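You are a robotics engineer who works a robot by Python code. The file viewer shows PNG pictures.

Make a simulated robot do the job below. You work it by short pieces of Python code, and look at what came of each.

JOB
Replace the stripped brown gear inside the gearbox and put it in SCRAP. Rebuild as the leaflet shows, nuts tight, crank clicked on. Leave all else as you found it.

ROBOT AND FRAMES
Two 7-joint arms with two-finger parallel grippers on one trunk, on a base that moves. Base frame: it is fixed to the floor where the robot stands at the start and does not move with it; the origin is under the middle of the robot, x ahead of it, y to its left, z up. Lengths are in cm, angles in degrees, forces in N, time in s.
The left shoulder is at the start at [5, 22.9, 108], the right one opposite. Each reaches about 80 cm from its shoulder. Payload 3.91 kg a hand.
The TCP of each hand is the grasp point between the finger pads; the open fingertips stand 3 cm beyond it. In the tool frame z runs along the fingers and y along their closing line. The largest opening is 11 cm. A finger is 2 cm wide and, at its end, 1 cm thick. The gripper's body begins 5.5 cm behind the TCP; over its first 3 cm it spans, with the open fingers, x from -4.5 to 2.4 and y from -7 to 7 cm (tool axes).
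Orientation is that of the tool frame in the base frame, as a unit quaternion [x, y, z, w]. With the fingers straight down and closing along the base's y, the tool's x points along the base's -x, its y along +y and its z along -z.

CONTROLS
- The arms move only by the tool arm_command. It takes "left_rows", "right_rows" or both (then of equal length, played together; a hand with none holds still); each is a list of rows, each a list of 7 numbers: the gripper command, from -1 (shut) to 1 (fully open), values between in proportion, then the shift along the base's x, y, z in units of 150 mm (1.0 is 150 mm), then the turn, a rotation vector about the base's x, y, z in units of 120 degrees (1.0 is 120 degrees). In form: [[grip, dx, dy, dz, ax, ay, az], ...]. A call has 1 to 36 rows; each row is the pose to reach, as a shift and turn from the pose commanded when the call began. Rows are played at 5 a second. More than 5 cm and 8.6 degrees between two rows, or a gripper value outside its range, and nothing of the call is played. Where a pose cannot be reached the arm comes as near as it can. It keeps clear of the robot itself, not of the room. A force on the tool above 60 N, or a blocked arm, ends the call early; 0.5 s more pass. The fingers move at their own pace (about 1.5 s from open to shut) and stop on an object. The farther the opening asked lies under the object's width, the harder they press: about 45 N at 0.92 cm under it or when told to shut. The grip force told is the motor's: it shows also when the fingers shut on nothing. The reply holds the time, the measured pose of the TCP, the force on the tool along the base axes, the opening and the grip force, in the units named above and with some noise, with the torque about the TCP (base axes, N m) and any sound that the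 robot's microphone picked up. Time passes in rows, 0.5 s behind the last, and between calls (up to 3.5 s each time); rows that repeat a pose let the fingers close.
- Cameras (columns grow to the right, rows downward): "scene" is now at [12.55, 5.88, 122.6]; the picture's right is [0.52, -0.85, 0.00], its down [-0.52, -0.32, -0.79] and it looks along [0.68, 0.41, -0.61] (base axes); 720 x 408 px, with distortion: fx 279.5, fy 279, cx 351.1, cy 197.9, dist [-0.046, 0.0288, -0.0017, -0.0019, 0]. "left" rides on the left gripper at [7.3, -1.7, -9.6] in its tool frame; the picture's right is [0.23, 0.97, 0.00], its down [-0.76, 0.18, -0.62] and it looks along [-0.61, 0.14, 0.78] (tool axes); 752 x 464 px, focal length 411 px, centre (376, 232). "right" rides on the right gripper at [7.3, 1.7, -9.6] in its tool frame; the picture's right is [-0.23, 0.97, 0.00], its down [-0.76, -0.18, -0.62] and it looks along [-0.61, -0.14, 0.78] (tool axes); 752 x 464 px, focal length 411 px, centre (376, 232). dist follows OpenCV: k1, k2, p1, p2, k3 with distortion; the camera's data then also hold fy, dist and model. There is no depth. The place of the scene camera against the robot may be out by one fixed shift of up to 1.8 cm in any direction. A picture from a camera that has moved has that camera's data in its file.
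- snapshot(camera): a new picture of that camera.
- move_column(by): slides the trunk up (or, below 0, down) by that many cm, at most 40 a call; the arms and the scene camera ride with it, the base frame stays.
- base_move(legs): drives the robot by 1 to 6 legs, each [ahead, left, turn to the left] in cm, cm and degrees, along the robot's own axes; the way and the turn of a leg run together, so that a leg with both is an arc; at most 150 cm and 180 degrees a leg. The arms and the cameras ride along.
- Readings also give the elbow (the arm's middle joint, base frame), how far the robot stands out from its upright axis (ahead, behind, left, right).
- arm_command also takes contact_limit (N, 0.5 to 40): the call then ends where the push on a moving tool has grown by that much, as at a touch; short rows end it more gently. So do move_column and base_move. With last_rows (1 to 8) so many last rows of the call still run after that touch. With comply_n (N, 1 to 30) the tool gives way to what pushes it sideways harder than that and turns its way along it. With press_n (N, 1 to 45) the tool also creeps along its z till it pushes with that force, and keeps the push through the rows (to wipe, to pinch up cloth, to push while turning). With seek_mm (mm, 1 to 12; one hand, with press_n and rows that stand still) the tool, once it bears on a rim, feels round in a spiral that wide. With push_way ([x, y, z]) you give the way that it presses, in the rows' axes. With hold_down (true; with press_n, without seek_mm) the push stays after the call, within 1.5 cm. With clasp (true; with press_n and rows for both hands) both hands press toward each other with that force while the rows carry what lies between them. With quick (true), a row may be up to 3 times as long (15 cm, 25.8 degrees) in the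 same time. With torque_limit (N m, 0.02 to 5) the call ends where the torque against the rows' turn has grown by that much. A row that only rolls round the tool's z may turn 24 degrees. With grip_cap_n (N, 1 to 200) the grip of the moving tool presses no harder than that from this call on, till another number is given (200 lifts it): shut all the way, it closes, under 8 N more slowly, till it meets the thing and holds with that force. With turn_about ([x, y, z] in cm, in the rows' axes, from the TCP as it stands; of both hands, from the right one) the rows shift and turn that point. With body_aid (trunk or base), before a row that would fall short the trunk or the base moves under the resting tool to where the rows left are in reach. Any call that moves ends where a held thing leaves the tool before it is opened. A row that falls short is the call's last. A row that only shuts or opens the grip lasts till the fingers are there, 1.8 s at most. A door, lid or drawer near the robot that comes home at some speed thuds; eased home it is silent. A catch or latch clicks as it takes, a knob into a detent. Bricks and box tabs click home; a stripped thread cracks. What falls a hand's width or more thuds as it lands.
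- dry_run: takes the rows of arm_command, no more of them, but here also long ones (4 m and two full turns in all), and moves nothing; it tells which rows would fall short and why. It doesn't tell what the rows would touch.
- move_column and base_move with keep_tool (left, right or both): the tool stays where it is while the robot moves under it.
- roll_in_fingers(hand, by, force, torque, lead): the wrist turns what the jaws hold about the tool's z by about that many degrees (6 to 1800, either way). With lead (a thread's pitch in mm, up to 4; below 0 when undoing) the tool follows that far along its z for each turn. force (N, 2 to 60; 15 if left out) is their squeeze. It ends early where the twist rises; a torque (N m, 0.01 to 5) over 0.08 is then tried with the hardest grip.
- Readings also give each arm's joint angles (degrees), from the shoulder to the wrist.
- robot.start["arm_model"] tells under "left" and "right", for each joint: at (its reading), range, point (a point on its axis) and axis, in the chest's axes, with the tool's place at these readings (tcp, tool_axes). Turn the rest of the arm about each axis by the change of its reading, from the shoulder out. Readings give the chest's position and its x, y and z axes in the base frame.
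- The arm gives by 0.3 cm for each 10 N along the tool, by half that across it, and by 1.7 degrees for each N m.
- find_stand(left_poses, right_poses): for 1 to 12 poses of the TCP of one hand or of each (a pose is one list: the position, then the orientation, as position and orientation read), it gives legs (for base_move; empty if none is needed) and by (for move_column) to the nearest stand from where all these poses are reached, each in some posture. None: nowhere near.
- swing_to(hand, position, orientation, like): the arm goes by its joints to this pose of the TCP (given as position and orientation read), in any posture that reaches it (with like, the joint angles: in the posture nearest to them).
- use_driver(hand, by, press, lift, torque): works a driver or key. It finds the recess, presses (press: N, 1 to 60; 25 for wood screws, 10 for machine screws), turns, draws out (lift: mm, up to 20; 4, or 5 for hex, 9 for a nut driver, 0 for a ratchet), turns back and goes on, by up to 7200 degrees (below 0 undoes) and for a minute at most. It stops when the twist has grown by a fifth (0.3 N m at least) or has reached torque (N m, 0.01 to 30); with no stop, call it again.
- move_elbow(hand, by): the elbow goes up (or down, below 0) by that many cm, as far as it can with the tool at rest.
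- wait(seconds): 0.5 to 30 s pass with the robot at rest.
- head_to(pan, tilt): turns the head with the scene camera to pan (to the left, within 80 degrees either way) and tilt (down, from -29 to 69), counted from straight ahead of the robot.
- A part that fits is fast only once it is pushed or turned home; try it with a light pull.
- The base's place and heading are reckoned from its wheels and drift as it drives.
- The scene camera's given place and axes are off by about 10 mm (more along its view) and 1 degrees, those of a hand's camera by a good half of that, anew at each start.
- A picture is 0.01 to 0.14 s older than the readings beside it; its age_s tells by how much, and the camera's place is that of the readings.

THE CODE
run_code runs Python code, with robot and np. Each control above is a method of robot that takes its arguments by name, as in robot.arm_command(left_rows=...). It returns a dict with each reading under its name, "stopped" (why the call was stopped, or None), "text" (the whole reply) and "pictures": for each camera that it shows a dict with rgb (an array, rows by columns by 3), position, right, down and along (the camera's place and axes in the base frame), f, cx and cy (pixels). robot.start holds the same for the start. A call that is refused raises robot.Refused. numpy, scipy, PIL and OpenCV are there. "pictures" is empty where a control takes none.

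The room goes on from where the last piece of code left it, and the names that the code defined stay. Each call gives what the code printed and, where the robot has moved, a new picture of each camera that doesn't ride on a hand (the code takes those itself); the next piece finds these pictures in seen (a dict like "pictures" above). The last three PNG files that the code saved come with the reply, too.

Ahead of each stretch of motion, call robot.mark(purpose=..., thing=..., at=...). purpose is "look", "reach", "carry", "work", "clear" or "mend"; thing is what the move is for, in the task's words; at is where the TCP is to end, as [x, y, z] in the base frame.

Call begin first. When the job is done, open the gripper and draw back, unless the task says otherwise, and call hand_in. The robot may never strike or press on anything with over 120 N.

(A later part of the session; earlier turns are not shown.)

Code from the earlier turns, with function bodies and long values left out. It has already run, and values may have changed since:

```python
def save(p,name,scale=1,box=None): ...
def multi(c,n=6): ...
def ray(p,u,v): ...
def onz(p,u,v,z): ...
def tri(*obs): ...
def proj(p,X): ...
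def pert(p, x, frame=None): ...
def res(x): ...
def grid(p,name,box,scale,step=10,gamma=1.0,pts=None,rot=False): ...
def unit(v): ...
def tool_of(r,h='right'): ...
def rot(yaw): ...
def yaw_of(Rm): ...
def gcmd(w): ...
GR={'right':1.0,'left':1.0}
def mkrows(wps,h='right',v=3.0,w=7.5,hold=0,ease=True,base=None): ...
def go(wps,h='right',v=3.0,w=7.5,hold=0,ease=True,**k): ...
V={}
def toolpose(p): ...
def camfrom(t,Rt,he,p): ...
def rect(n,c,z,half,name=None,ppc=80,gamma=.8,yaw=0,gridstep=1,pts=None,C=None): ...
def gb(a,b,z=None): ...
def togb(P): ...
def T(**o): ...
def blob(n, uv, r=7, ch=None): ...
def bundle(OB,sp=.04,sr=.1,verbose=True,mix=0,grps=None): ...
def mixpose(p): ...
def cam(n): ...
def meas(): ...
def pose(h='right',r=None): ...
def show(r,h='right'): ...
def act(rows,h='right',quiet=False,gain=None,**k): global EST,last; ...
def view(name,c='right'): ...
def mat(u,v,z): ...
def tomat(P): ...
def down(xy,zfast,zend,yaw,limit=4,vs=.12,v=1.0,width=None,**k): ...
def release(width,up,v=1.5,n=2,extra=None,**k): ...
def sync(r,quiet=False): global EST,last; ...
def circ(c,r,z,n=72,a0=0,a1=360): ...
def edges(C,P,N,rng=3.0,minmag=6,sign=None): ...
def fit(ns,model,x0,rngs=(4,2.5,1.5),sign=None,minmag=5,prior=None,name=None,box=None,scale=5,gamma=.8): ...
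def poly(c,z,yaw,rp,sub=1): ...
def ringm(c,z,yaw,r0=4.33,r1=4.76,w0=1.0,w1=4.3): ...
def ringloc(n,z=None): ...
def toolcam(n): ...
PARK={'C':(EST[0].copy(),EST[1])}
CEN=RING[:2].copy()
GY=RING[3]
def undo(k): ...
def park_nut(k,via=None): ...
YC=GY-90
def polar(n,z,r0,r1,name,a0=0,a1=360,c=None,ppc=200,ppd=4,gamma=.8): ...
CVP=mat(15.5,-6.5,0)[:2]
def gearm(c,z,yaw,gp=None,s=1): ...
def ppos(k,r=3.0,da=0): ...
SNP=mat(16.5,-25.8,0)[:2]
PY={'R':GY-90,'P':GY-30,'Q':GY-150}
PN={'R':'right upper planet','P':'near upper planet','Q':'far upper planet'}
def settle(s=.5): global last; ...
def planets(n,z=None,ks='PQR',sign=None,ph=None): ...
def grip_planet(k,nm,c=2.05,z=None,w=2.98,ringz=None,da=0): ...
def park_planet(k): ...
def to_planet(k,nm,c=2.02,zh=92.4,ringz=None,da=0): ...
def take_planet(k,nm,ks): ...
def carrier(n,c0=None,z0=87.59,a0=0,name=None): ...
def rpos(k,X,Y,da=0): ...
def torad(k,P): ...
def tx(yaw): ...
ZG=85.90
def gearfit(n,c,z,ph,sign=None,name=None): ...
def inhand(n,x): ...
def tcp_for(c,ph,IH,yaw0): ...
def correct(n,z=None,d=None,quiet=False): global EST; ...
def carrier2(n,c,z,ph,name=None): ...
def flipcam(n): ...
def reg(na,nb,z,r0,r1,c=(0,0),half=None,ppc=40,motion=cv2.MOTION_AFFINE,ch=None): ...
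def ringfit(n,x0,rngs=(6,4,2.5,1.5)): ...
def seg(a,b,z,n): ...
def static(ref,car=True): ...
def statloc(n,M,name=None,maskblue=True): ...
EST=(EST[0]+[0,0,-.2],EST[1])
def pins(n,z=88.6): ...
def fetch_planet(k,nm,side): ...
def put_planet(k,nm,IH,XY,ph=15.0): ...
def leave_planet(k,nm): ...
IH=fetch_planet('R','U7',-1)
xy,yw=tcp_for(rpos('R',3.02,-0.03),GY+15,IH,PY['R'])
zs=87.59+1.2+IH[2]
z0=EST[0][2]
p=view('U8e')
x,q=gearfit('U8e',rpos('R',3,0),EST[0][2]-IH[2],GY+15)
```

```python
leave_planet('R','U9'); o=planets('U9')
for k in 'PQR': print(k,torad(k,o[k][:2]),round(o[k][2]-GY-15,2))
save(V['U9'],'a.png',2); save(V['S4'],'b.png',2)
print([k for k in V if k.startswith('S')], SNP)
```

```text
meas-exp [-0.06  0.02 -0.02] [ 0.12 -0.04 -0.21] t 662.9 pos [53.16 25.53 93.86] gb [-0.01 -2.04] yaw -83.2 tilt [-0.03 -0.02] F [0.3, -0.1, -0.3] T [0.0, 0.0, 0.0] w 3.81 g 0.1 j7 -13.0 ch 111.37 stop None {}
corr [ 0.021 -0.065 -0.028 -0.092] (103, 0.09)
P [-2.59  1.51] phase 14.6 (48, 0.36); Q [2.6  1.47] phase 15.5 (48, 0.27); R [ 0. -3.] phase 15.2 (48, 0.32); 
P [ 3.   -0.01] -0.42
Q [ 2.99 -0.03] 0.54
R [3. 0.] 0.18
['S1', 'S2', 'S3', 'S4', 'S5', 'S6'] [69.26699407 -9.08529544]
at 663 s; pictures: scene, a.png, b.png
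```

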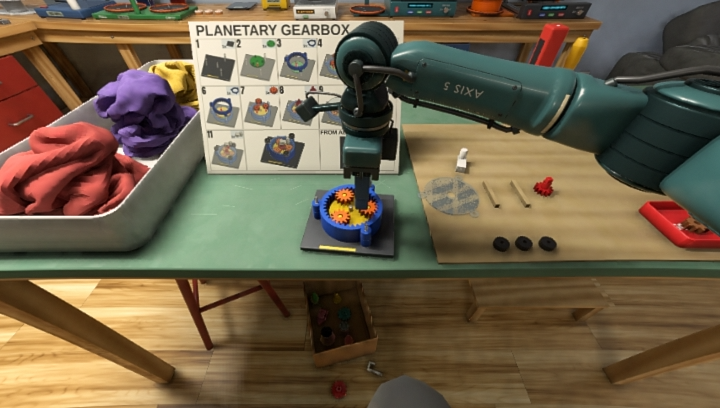

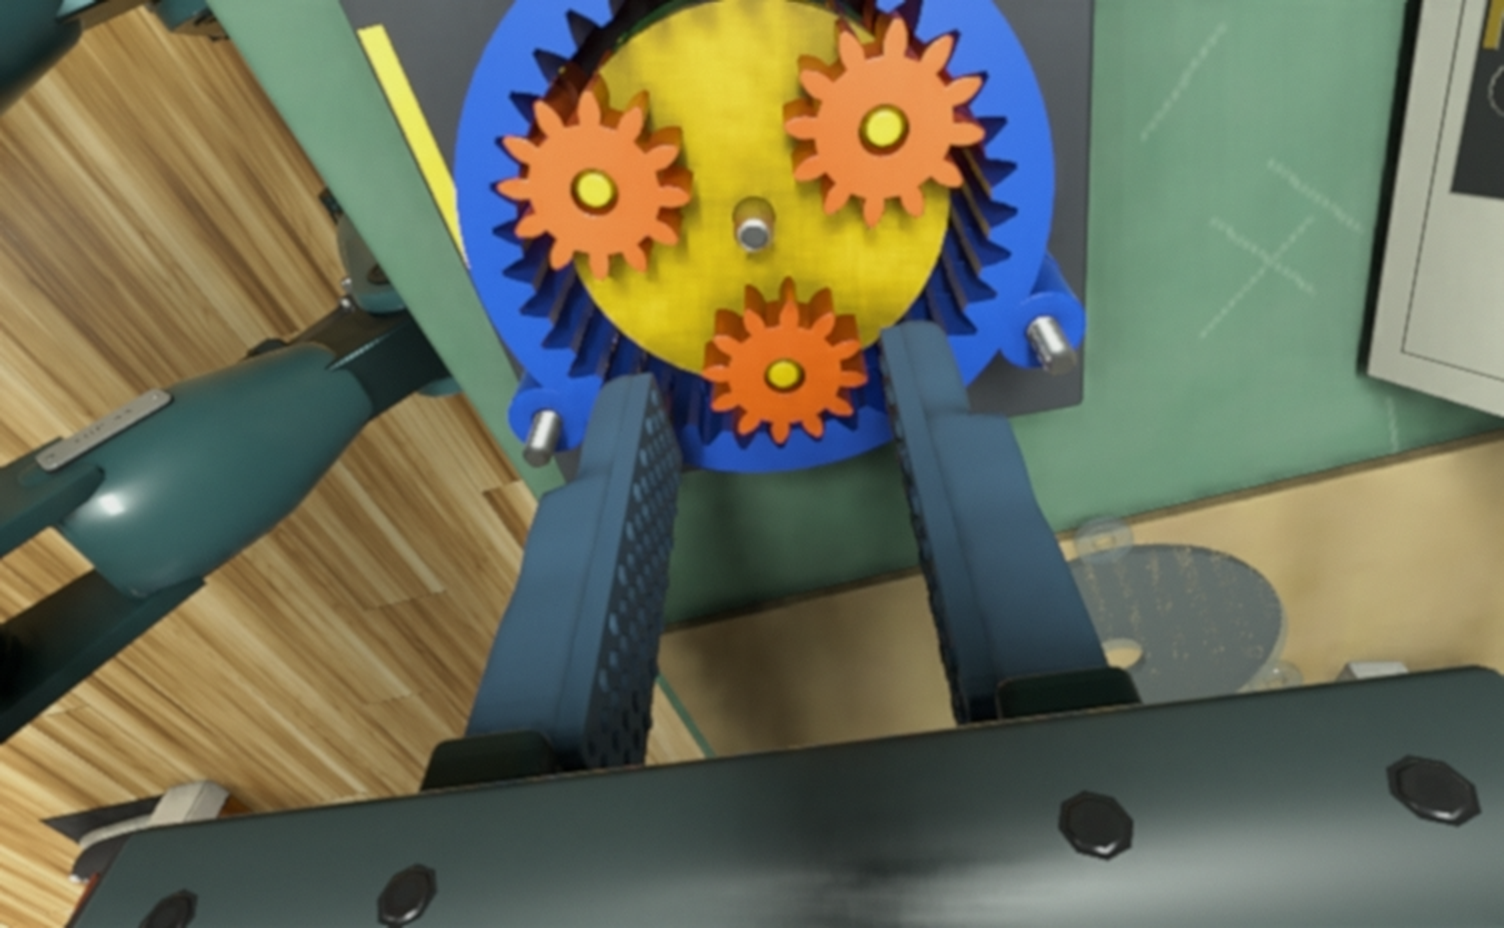

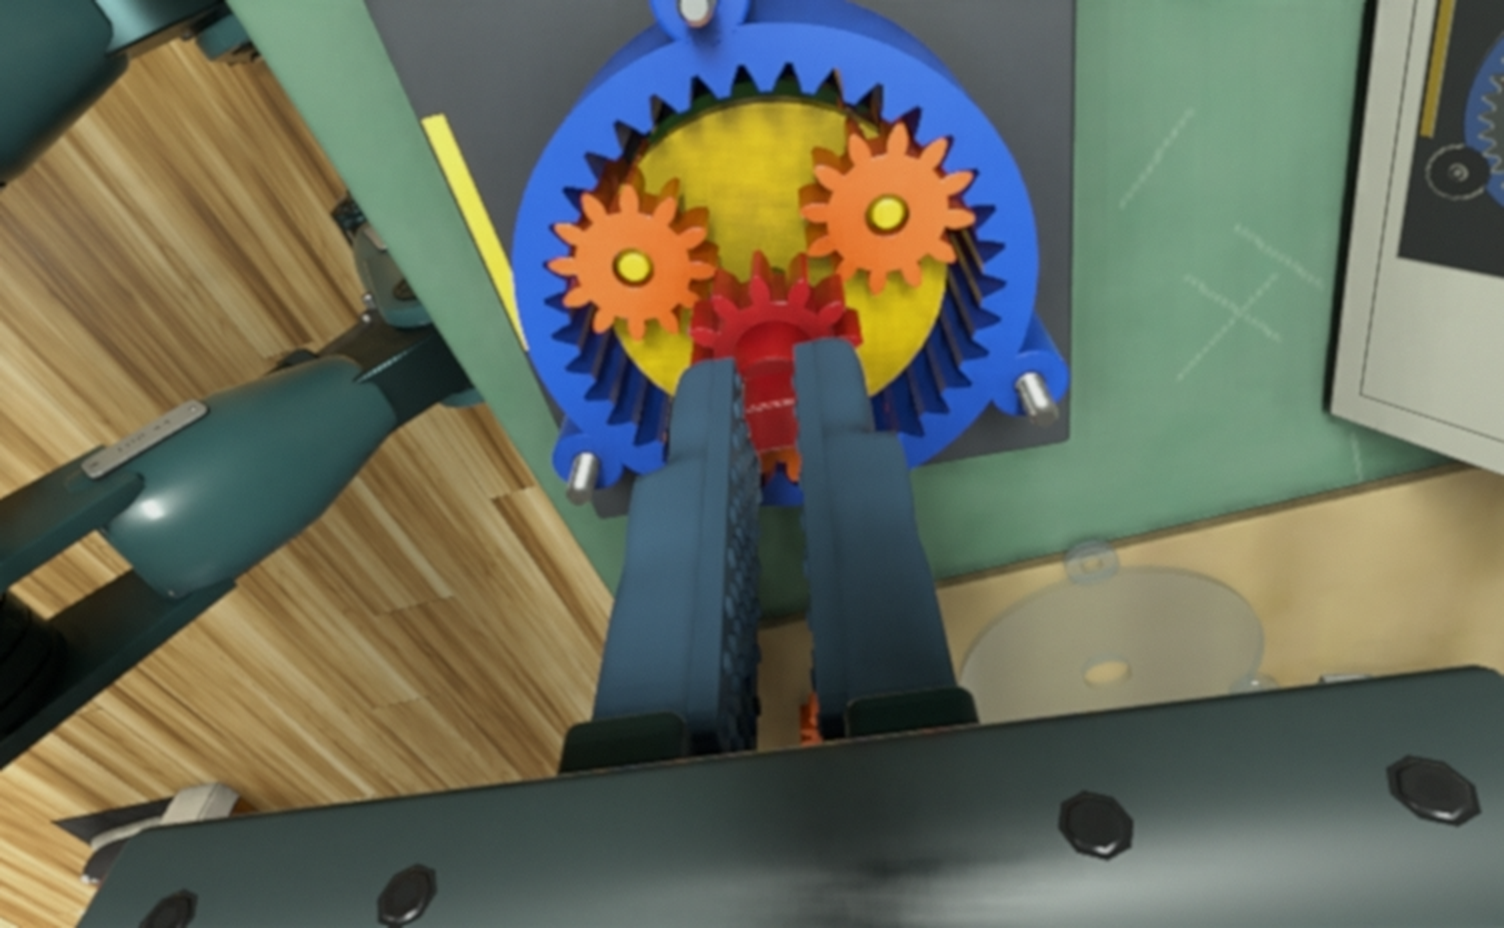

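```python
pk,Rk=PARK['sun'];yk=yaw_of(Rk.as_matrix());p0=EST[0];y0=yaw_of(EST[1].as_matrix())
robot.mark(purpose='reach',thing='red sun gear',at=list(pk))
go([([p0[0]+2,p0[1]-5,95.3],y0+(yk-y0)*.2,None),([*(SNP+[-1.5,3.5]),94.3],yk,2.6),([*SNP,91.5],yk,2.6,1.7)],v=4,hold=3)
p=view('T1');RS=[-1,1,0]
x,q=gearfit('T1',SNP,ZG,yk,sign=RS,name='b.png');print(x,q,inhand('T1',x),ZG)
save(p,'a.png',2)
```

```text
meas-exp [-0.02 -0.08  0.03] [-0.12  0.06 -0.33] t 666.3 pos [69.26 -9.14 91.52] gb [ 11.97 -38.34] yaw -76.7 tilt [-0.04 -0.07] F [0.0, 0.5, -0.4] T [-0.04, -0.03, -0.03] w 2.55 g 0.1 j7 -71.7 ch 111.37 stop None {'right_mean force': [0.01, -0.34, 0.35]}
[ 69.22365816  -8.97242242 -76.5724761 ] (40, 0.22) (array([0.166, 0.006]), np.float64(0.15)) 85.9
at 666 s; pictures: scene, b.png, a.png
```

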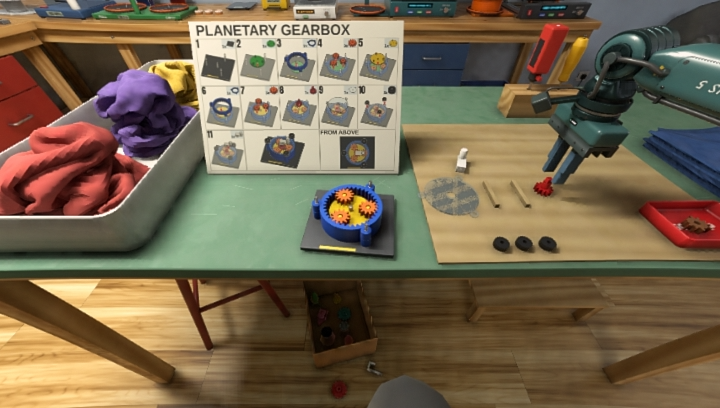

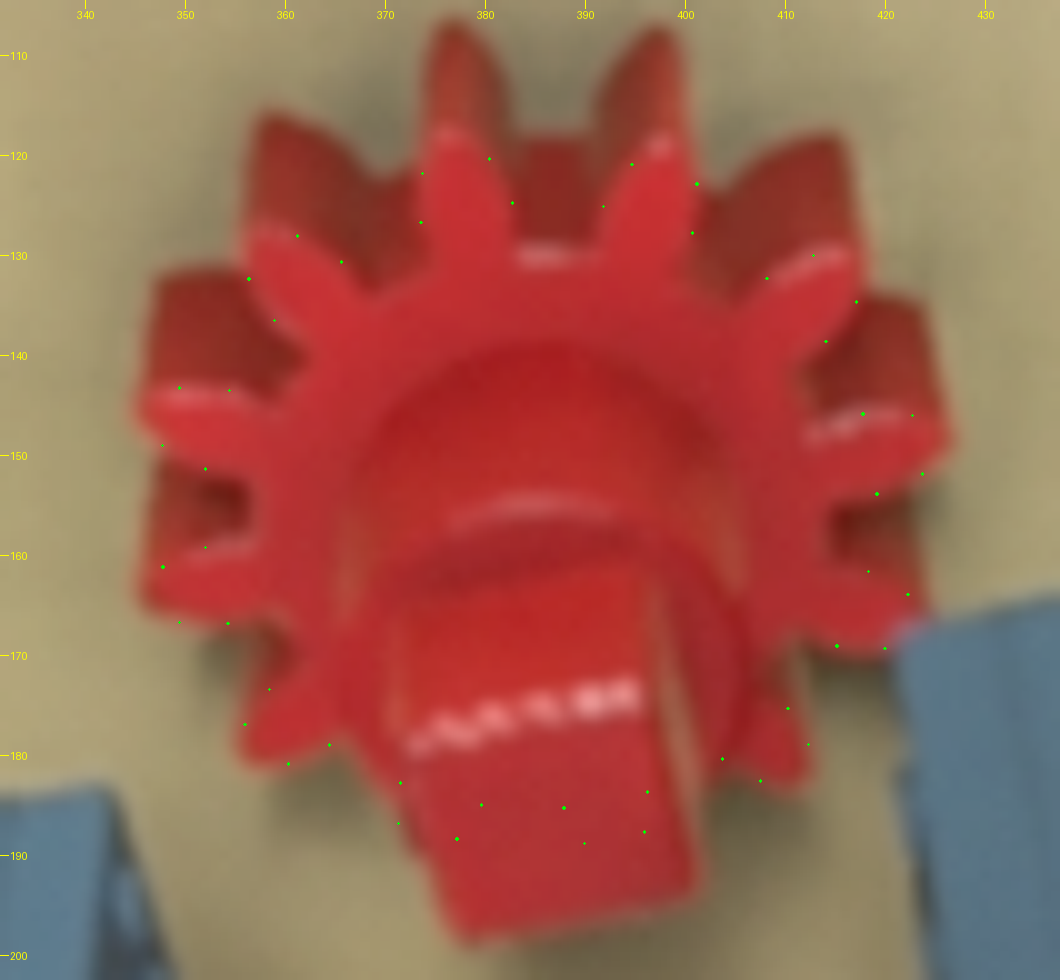

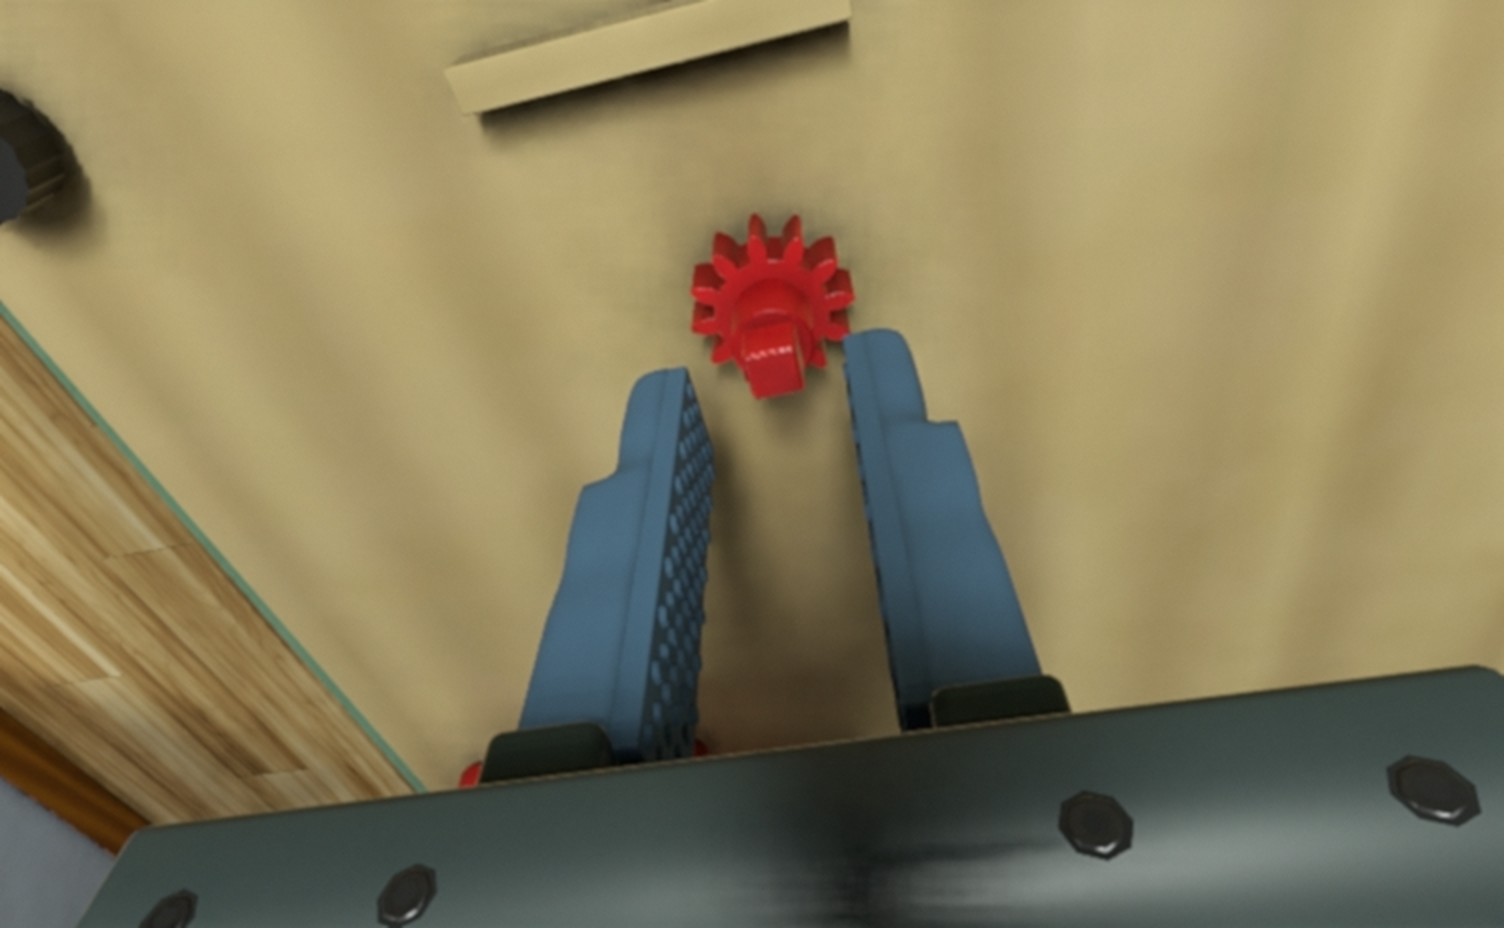

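```python
xy=x[:2].copy();yw=x[2]
rows=mkrows([([*xy,91.0],yw,2.2,.3),([*xy,90.16],yw,1.6,.3)],ease=False)
rows+=[[gcmd(1.2)]+rows[-1][1:]]+[[gcmd(.55)]+rows[-1][1:]]*4
r=act(rows,contact_limit=4)
p=view('T2')
def sunfit(n,zrel=4.24):
    t=V[n]['pose'][0];y=yaw_of(V[n]['pose'][1])
    def mod(x):
        P,N=gearm(x[:2],t[2]-zrel,x[2]);d=(P[:,:2]-x[:2])@V[n]['pose'][1][:2,0];m=d>.1
        return P[M_],N[M_]
    global M_
    P,N=gearm(t[:2],t[2]-zrel,y);M_=((P[:,:2]-t[:2])@V[n]['pose'][1][:2,0])>.1
    x,q=fit(n,mod,[*t[:2],y],rngs=(3,2,1.5),sign=RS,minmag=2)
    return x,q,inhand(n,x)
for n in ['S3','S4','S5','T2']: print(n,sunfit(n))
save(p,'a.png',2)
```

```text
meas-exp [ 0.06  0.01 -0.04] [-0.1   0.03 -0.22] t 668.7 pos [69.29 -8.96 90.12] gb [ 12.02 -38.17] yaw -76.8 tilt [-0.03 -0.1 ] F [-0.6, 0.1, 0.7] T [-0.01, 0.02, 0.03] w 1.21 g 0.1 j7 -71.5 ch 111.37 stop stopped in row 6 (right hand): the force on the tool changed by as much as was asked; the commanded pose now lies on the row's line, as far along as the tool got {'stopped in row 6 (right hand)': "the force on the tool changed by as much as was asked; the commanded pose now lies on the row's line, as far along as the tool got"}
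S3 (array([ 52.92658984,  27.57271477, -83.46566912]), (21, 0.17), (array([-0.018,  0.013]), np.float64(29.92)))
S4 (array([ 52.9129311 ,  27.53702262, -84.02902316]), (20, 0.22), (array([-0.017, -0.006]), np.float64(29.38)))
S5 (array([ 69.30577784,  -9.02144501, -75.73897945]), (21, 0.16), (array([-0.01 ,  0.043]), np.float64(0.79)))
T2 (array([ 69.32800155,  -9.05631863, -68.1319665 ]), (22, 0.32), (array([-0.103,  0.018]), np.float64(8.66)))
at 669 s; pictures: scene, a.png
```

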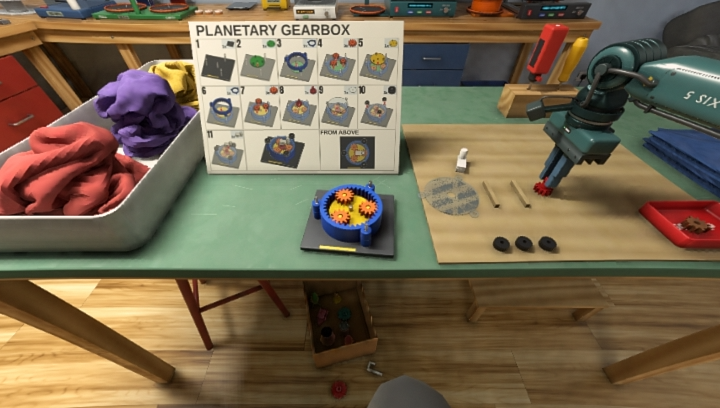

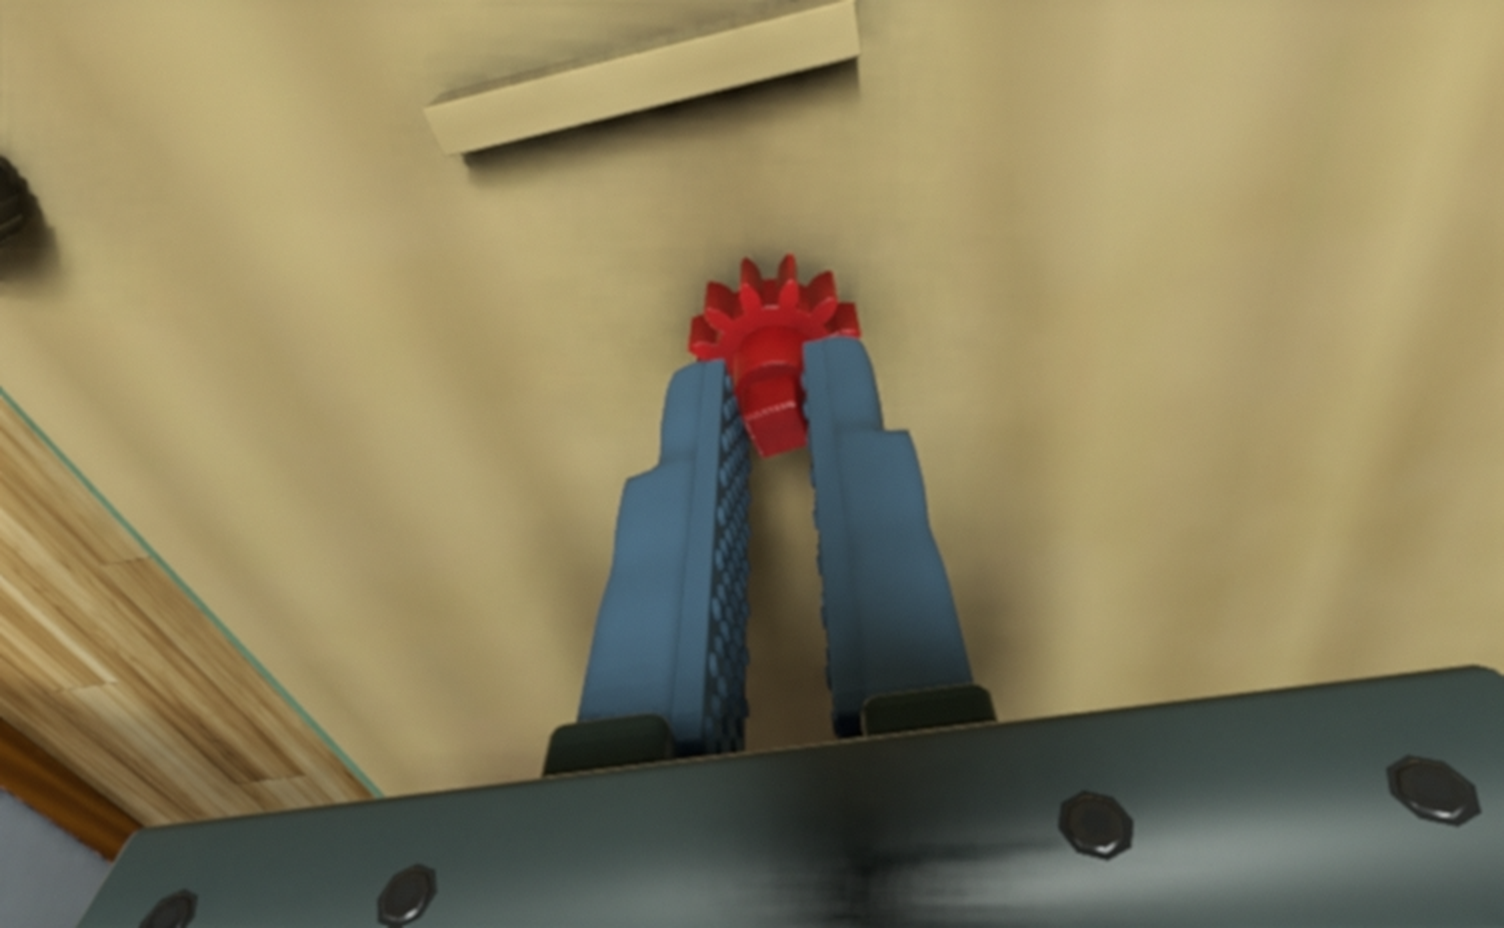

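```python
x,q,ih=sunfit('T2')
xy=x[:2].copy();yw=x[2]
GR['right']=gcmd(1.21)
robot.mark(purpose='reach',thing='red sun gear',at=[*xy,90.28])
rows=mkrows([([*xy,90.28],yw,1.21)],w=4,ease=False)
rows+=[rows[-1]]+[[gcmd(.55)]+rows[-1][1:]]*4
r=act(rows)
p=view('T3');print(sunfit('T3',EST[0][2]-85.93))
save(p,'a.png',2)
```

```text
meas-exp [-0.06  0.06 -0.07] [-0.01  0.02  0.09] t 670.7 pos [69.31 -9.04 90.26] gb [ 12.03 -38.25] yaw -68.1 tilt [-0. -0.] F [-0.4, -0.2, 0.1] T [0.0, -0.02, -0.01] w 0.88 g 28.3 j7 -80.4 ch 111.37 stop None {'right_mean force': [0.1, 0.17, -0.05]}
(array([ 69.30799577,  -9.03735306, -67.26079042]), (22, 0.26), (array([ 0.002, -0.002]), np.float64(0.84)))
at 671 s; pictures: scene, a.png
```

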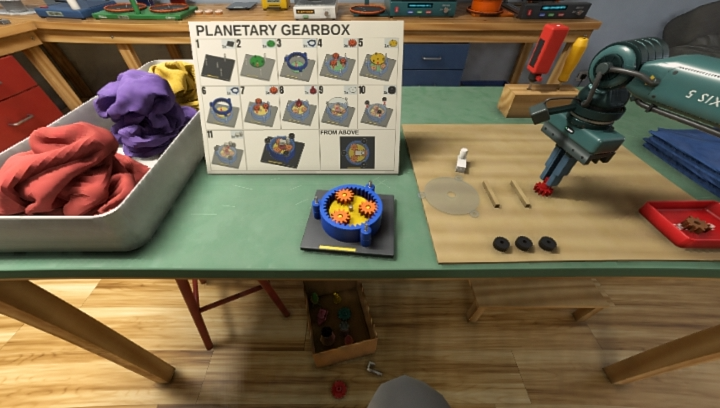

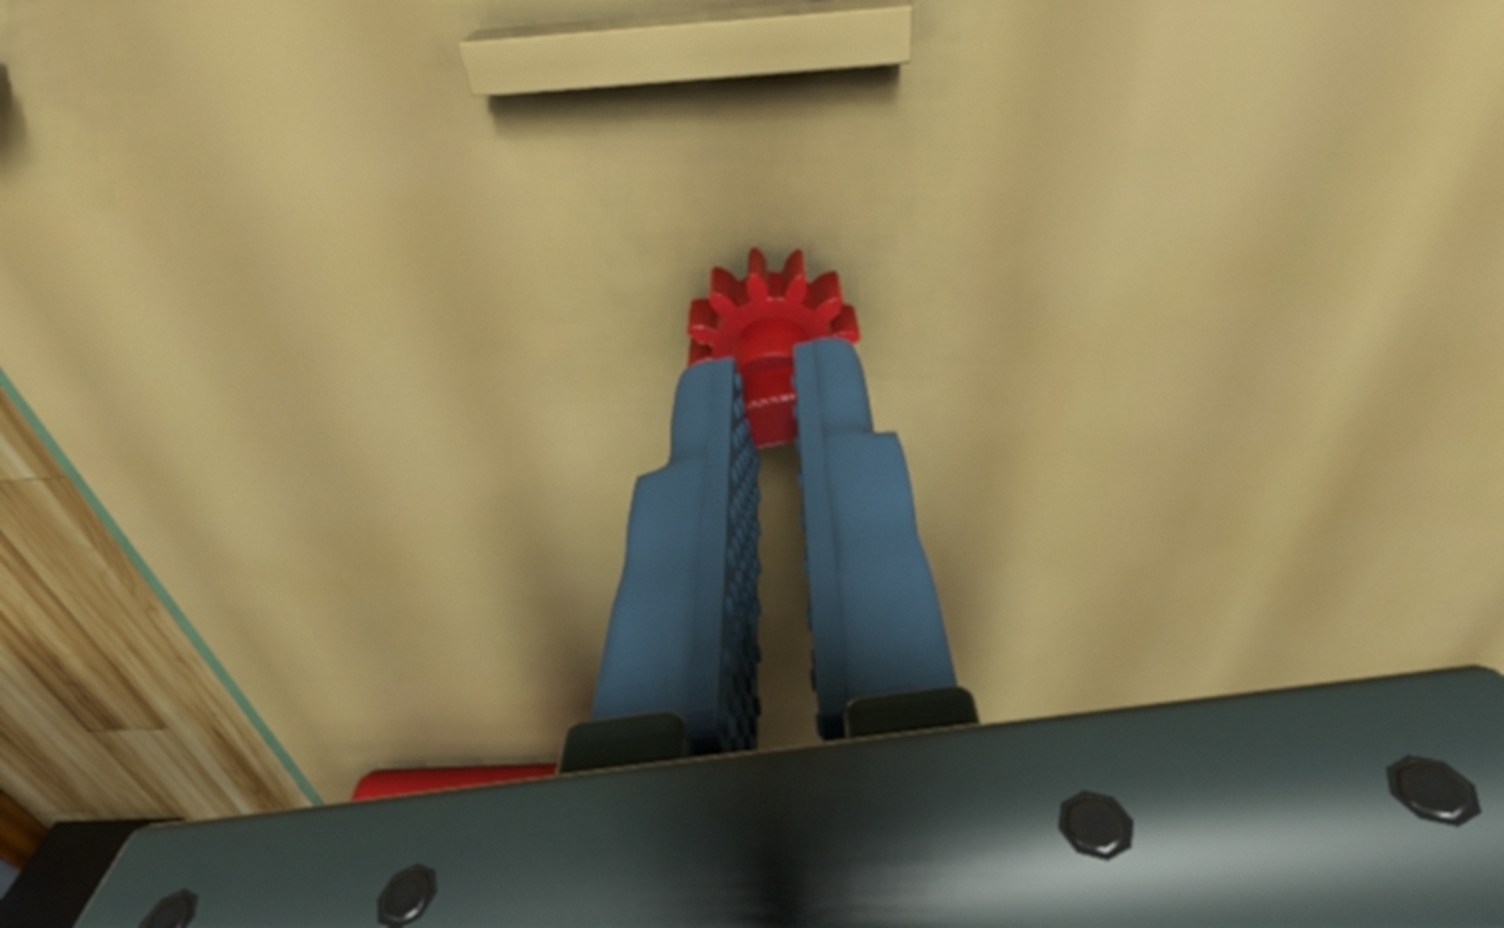

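```python
ZSR=EST[0][2]-85.93; zs=88.79+ZSR; xy=np.array(CEN); yw=YC-.3-.4
robot.mark(purpose='carry',thing='red sun gear',at=[*xy,zs])
p0=EST[0];y0=yaw_of(EST[1].as_matrix())
go([(p0+[0,0,2.5],y0,None,1.5),(p0+[-1.5,3.5,6.5],y0+(yw-y0)*.15),([*(xy+[1.2,-3.5]),97.8],yw),([*xy,96.8],yw,None,2),([*xy,zs+1.65],yw,None,1.0)],v=3.8,hold=4)
p=view('T4');correct('T4');print('err',(EST[0][:2]-xy).round(3),round(EST[0][2]-zs,2),round(yaw_of(EST[1].as_matrix())-YC,2))
print(sunfit('T4',ZSR));planets('T4',ks='PQ');save(p,'a.png',2)
```

```text
meas-exp [-0.03  0.02  0.03] [-0.02  0.15 -0.15] t 675.2 pos [52.91 27.57 94.78] gb [-0.02  0.01] yaw -84.1 tilt [-0.09 -0.01] F [-0.3, -1.6, -0.2] T [-0.02, -0.03, 0.0] w 0.88 g 28.6 j7 -12.2 ch 111.37 stop None {'right_mean force': [0.44, -0.03, 0.23]}
corr [-0.041 -0.097 -0.061 -0.154] (122, 0.13)
err [0.024 0.108] 1.73 -0.64
(array([ 52.99844687,  27.66554623, -81.49635759]), (21, 0.11), (array([-0.011,  0.043]), np.float64(2.49)))
P [-2.6   1.51] phase 14.5 (46, 0.34); Q [2.61 1.48] phase 15.6 (48, 0.22);
at 675 s; pictures: scene, a.png
```

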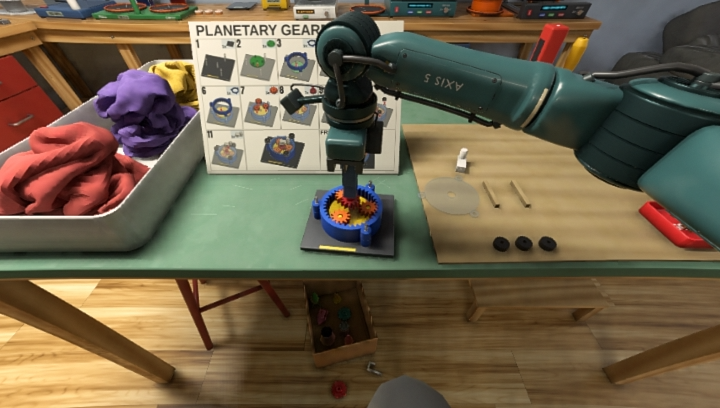

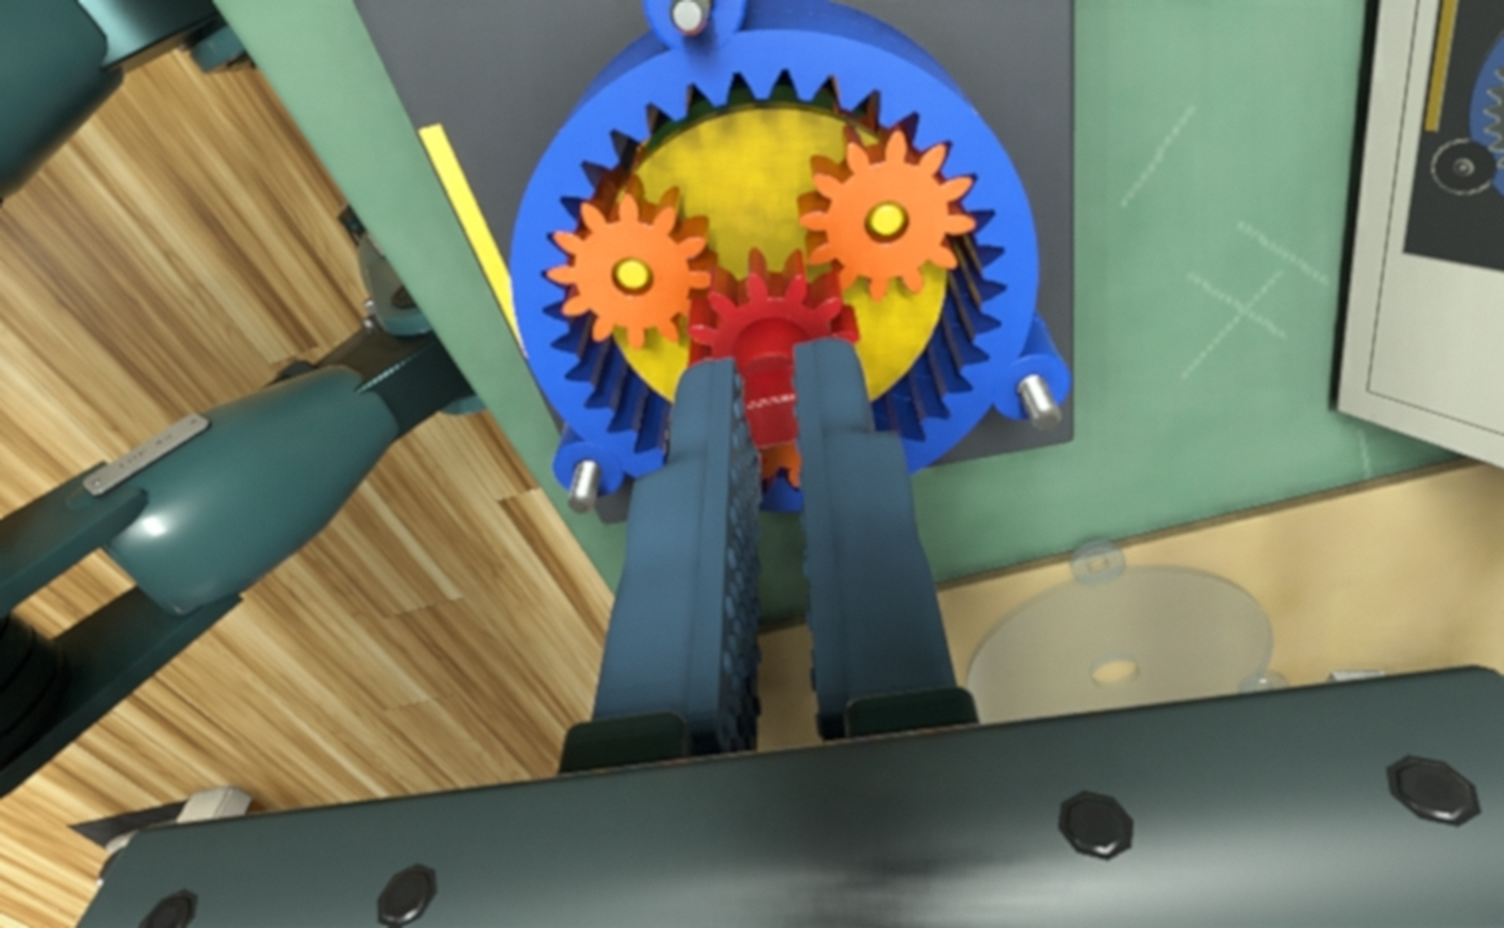

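```python
yw=YC-.8
r=go([([*xy,zs+1.45],yw,None,.08),([*xy,zs+.65],yw,None,.12),([*xy,zs-.27],yw,None,.17)],ease=False,contact_limit=4)
p=view('T5');correct('T5');print('err',(EST[0][:2]-xy).round(3),round(EST[0][2]-zs,2),round(yaw_of(EST[1].as_matrix())-YC,2))
print(sunfit('T5',ZSR));planets('T5',ks='PQ');save(p,'a.png',2)
```

```text
meas-exp [-0.02 -0.1   0.26] [0.02 0.1  0.01] t 679.2 pos [52.91 27.46 93.11] gb [-0.03 -0.1 ] yaw -84.1 tilt [-0.1   0.02] F [0.2, 0.7, 0.9] T [0.0, 0.01, -0.01] w 0.88 g 28.8 j7 -12.3 ch 111.37 stop stopped in row 16 (right hand): the force on the tool changed by as much as was asked; the commanded pose now lies on the row's line, as far along as the tool got {'stopped in row 16 (right hand)': "the force on the tool changed by as much as was asked; the commanded pose now lies on the row's line, as far along as the tool got"}
corr [-0.067 -0.095 -0.01  -0.156] (117, 0.13)
err [ 0.05  -0.007] 0.0 -0.63
(array([ 52.96431567,  27.55328865, -83.59125828]), (22, 0.15), (array([-0.002, -0.017]), np.float64(0.4)))
P [-2.6  1.5] phase 14.6 (47, 0.31); Q [2.6  1.47] phase 15.6 (48, 0.24);
at 679 s; pictures: scene, a.png
```

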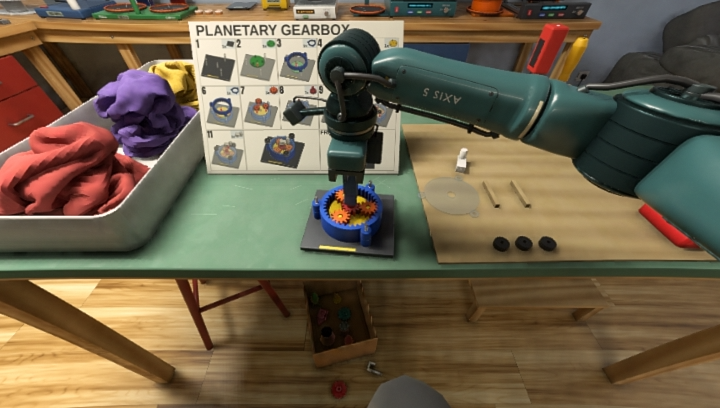

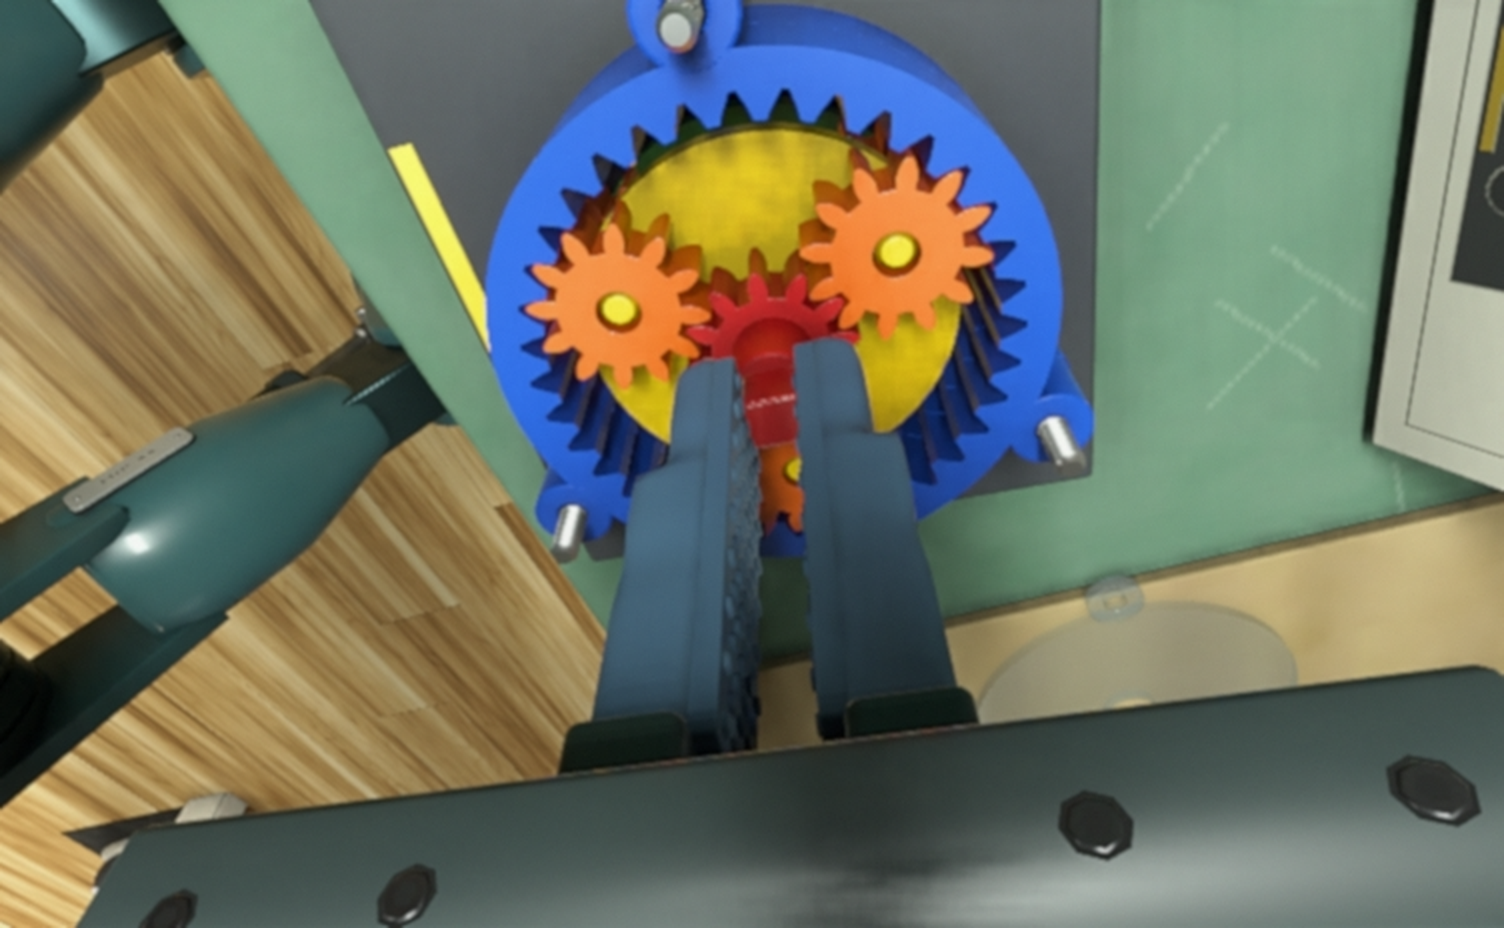

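```python
robot.mark(purpose='clear',thing='red sun gear',at=list(EST[0]+[0,0,2.6]))
p0,R0_=EST
rows=[[gcmd(1.8),0,0,0,0,0,0]]*2;GR['right']=gcmd(1.8)
rows+=mkrows([(p0+[0,0,1.0],R0_,2.4,.8),(p0+[0,0,2.6],R0_,4.5,1.5)])
act(rows);p=view('T6');correct('T6');planets('T6');print(gearfit('T6',CEN,88.79,GY,sign=RS))
save(p,'a.png',2);print([k for k in V if k.startswith('C')],CVP)
save(V['C6'],'b.png',2);save(V['C7'],'c.png',2)
```

```text
meas-exp [-0.09 -0.13 -0.03] [ 0.16 -0.39 -0.25] t 681.1 pos [52.95 27.52 95.71] gb [ 0.02 -0.05] yaw -84.1 tilt [0.02 0.07] F [-0.4, 0.1, 0.0] T [0.01, 0.01, -0.03] w 4.46 g 0.0 j7 -12.0 ch 111.37 stop None {}
corr [-0.083 -0.029 -0.037 -0.021] (125, 0.12)
P [-2.6   1.51] phase 14.6 (48, 0.3); Q [2.6  1.48] phase 15.5 (47, 0.27); R [ 0.   -3.02] phase 15.3 (42, 0.36); 
(array([52.95094052, 27.56453745,  5.90206107]), (42, 0.15))
['C1', 'C2', 'C3', 'C4', 'C5', 'C6', 'C7'] [63.78912863  9.44799866]
at 681 s; pictures: scene, a.png, b.png, c.png
```

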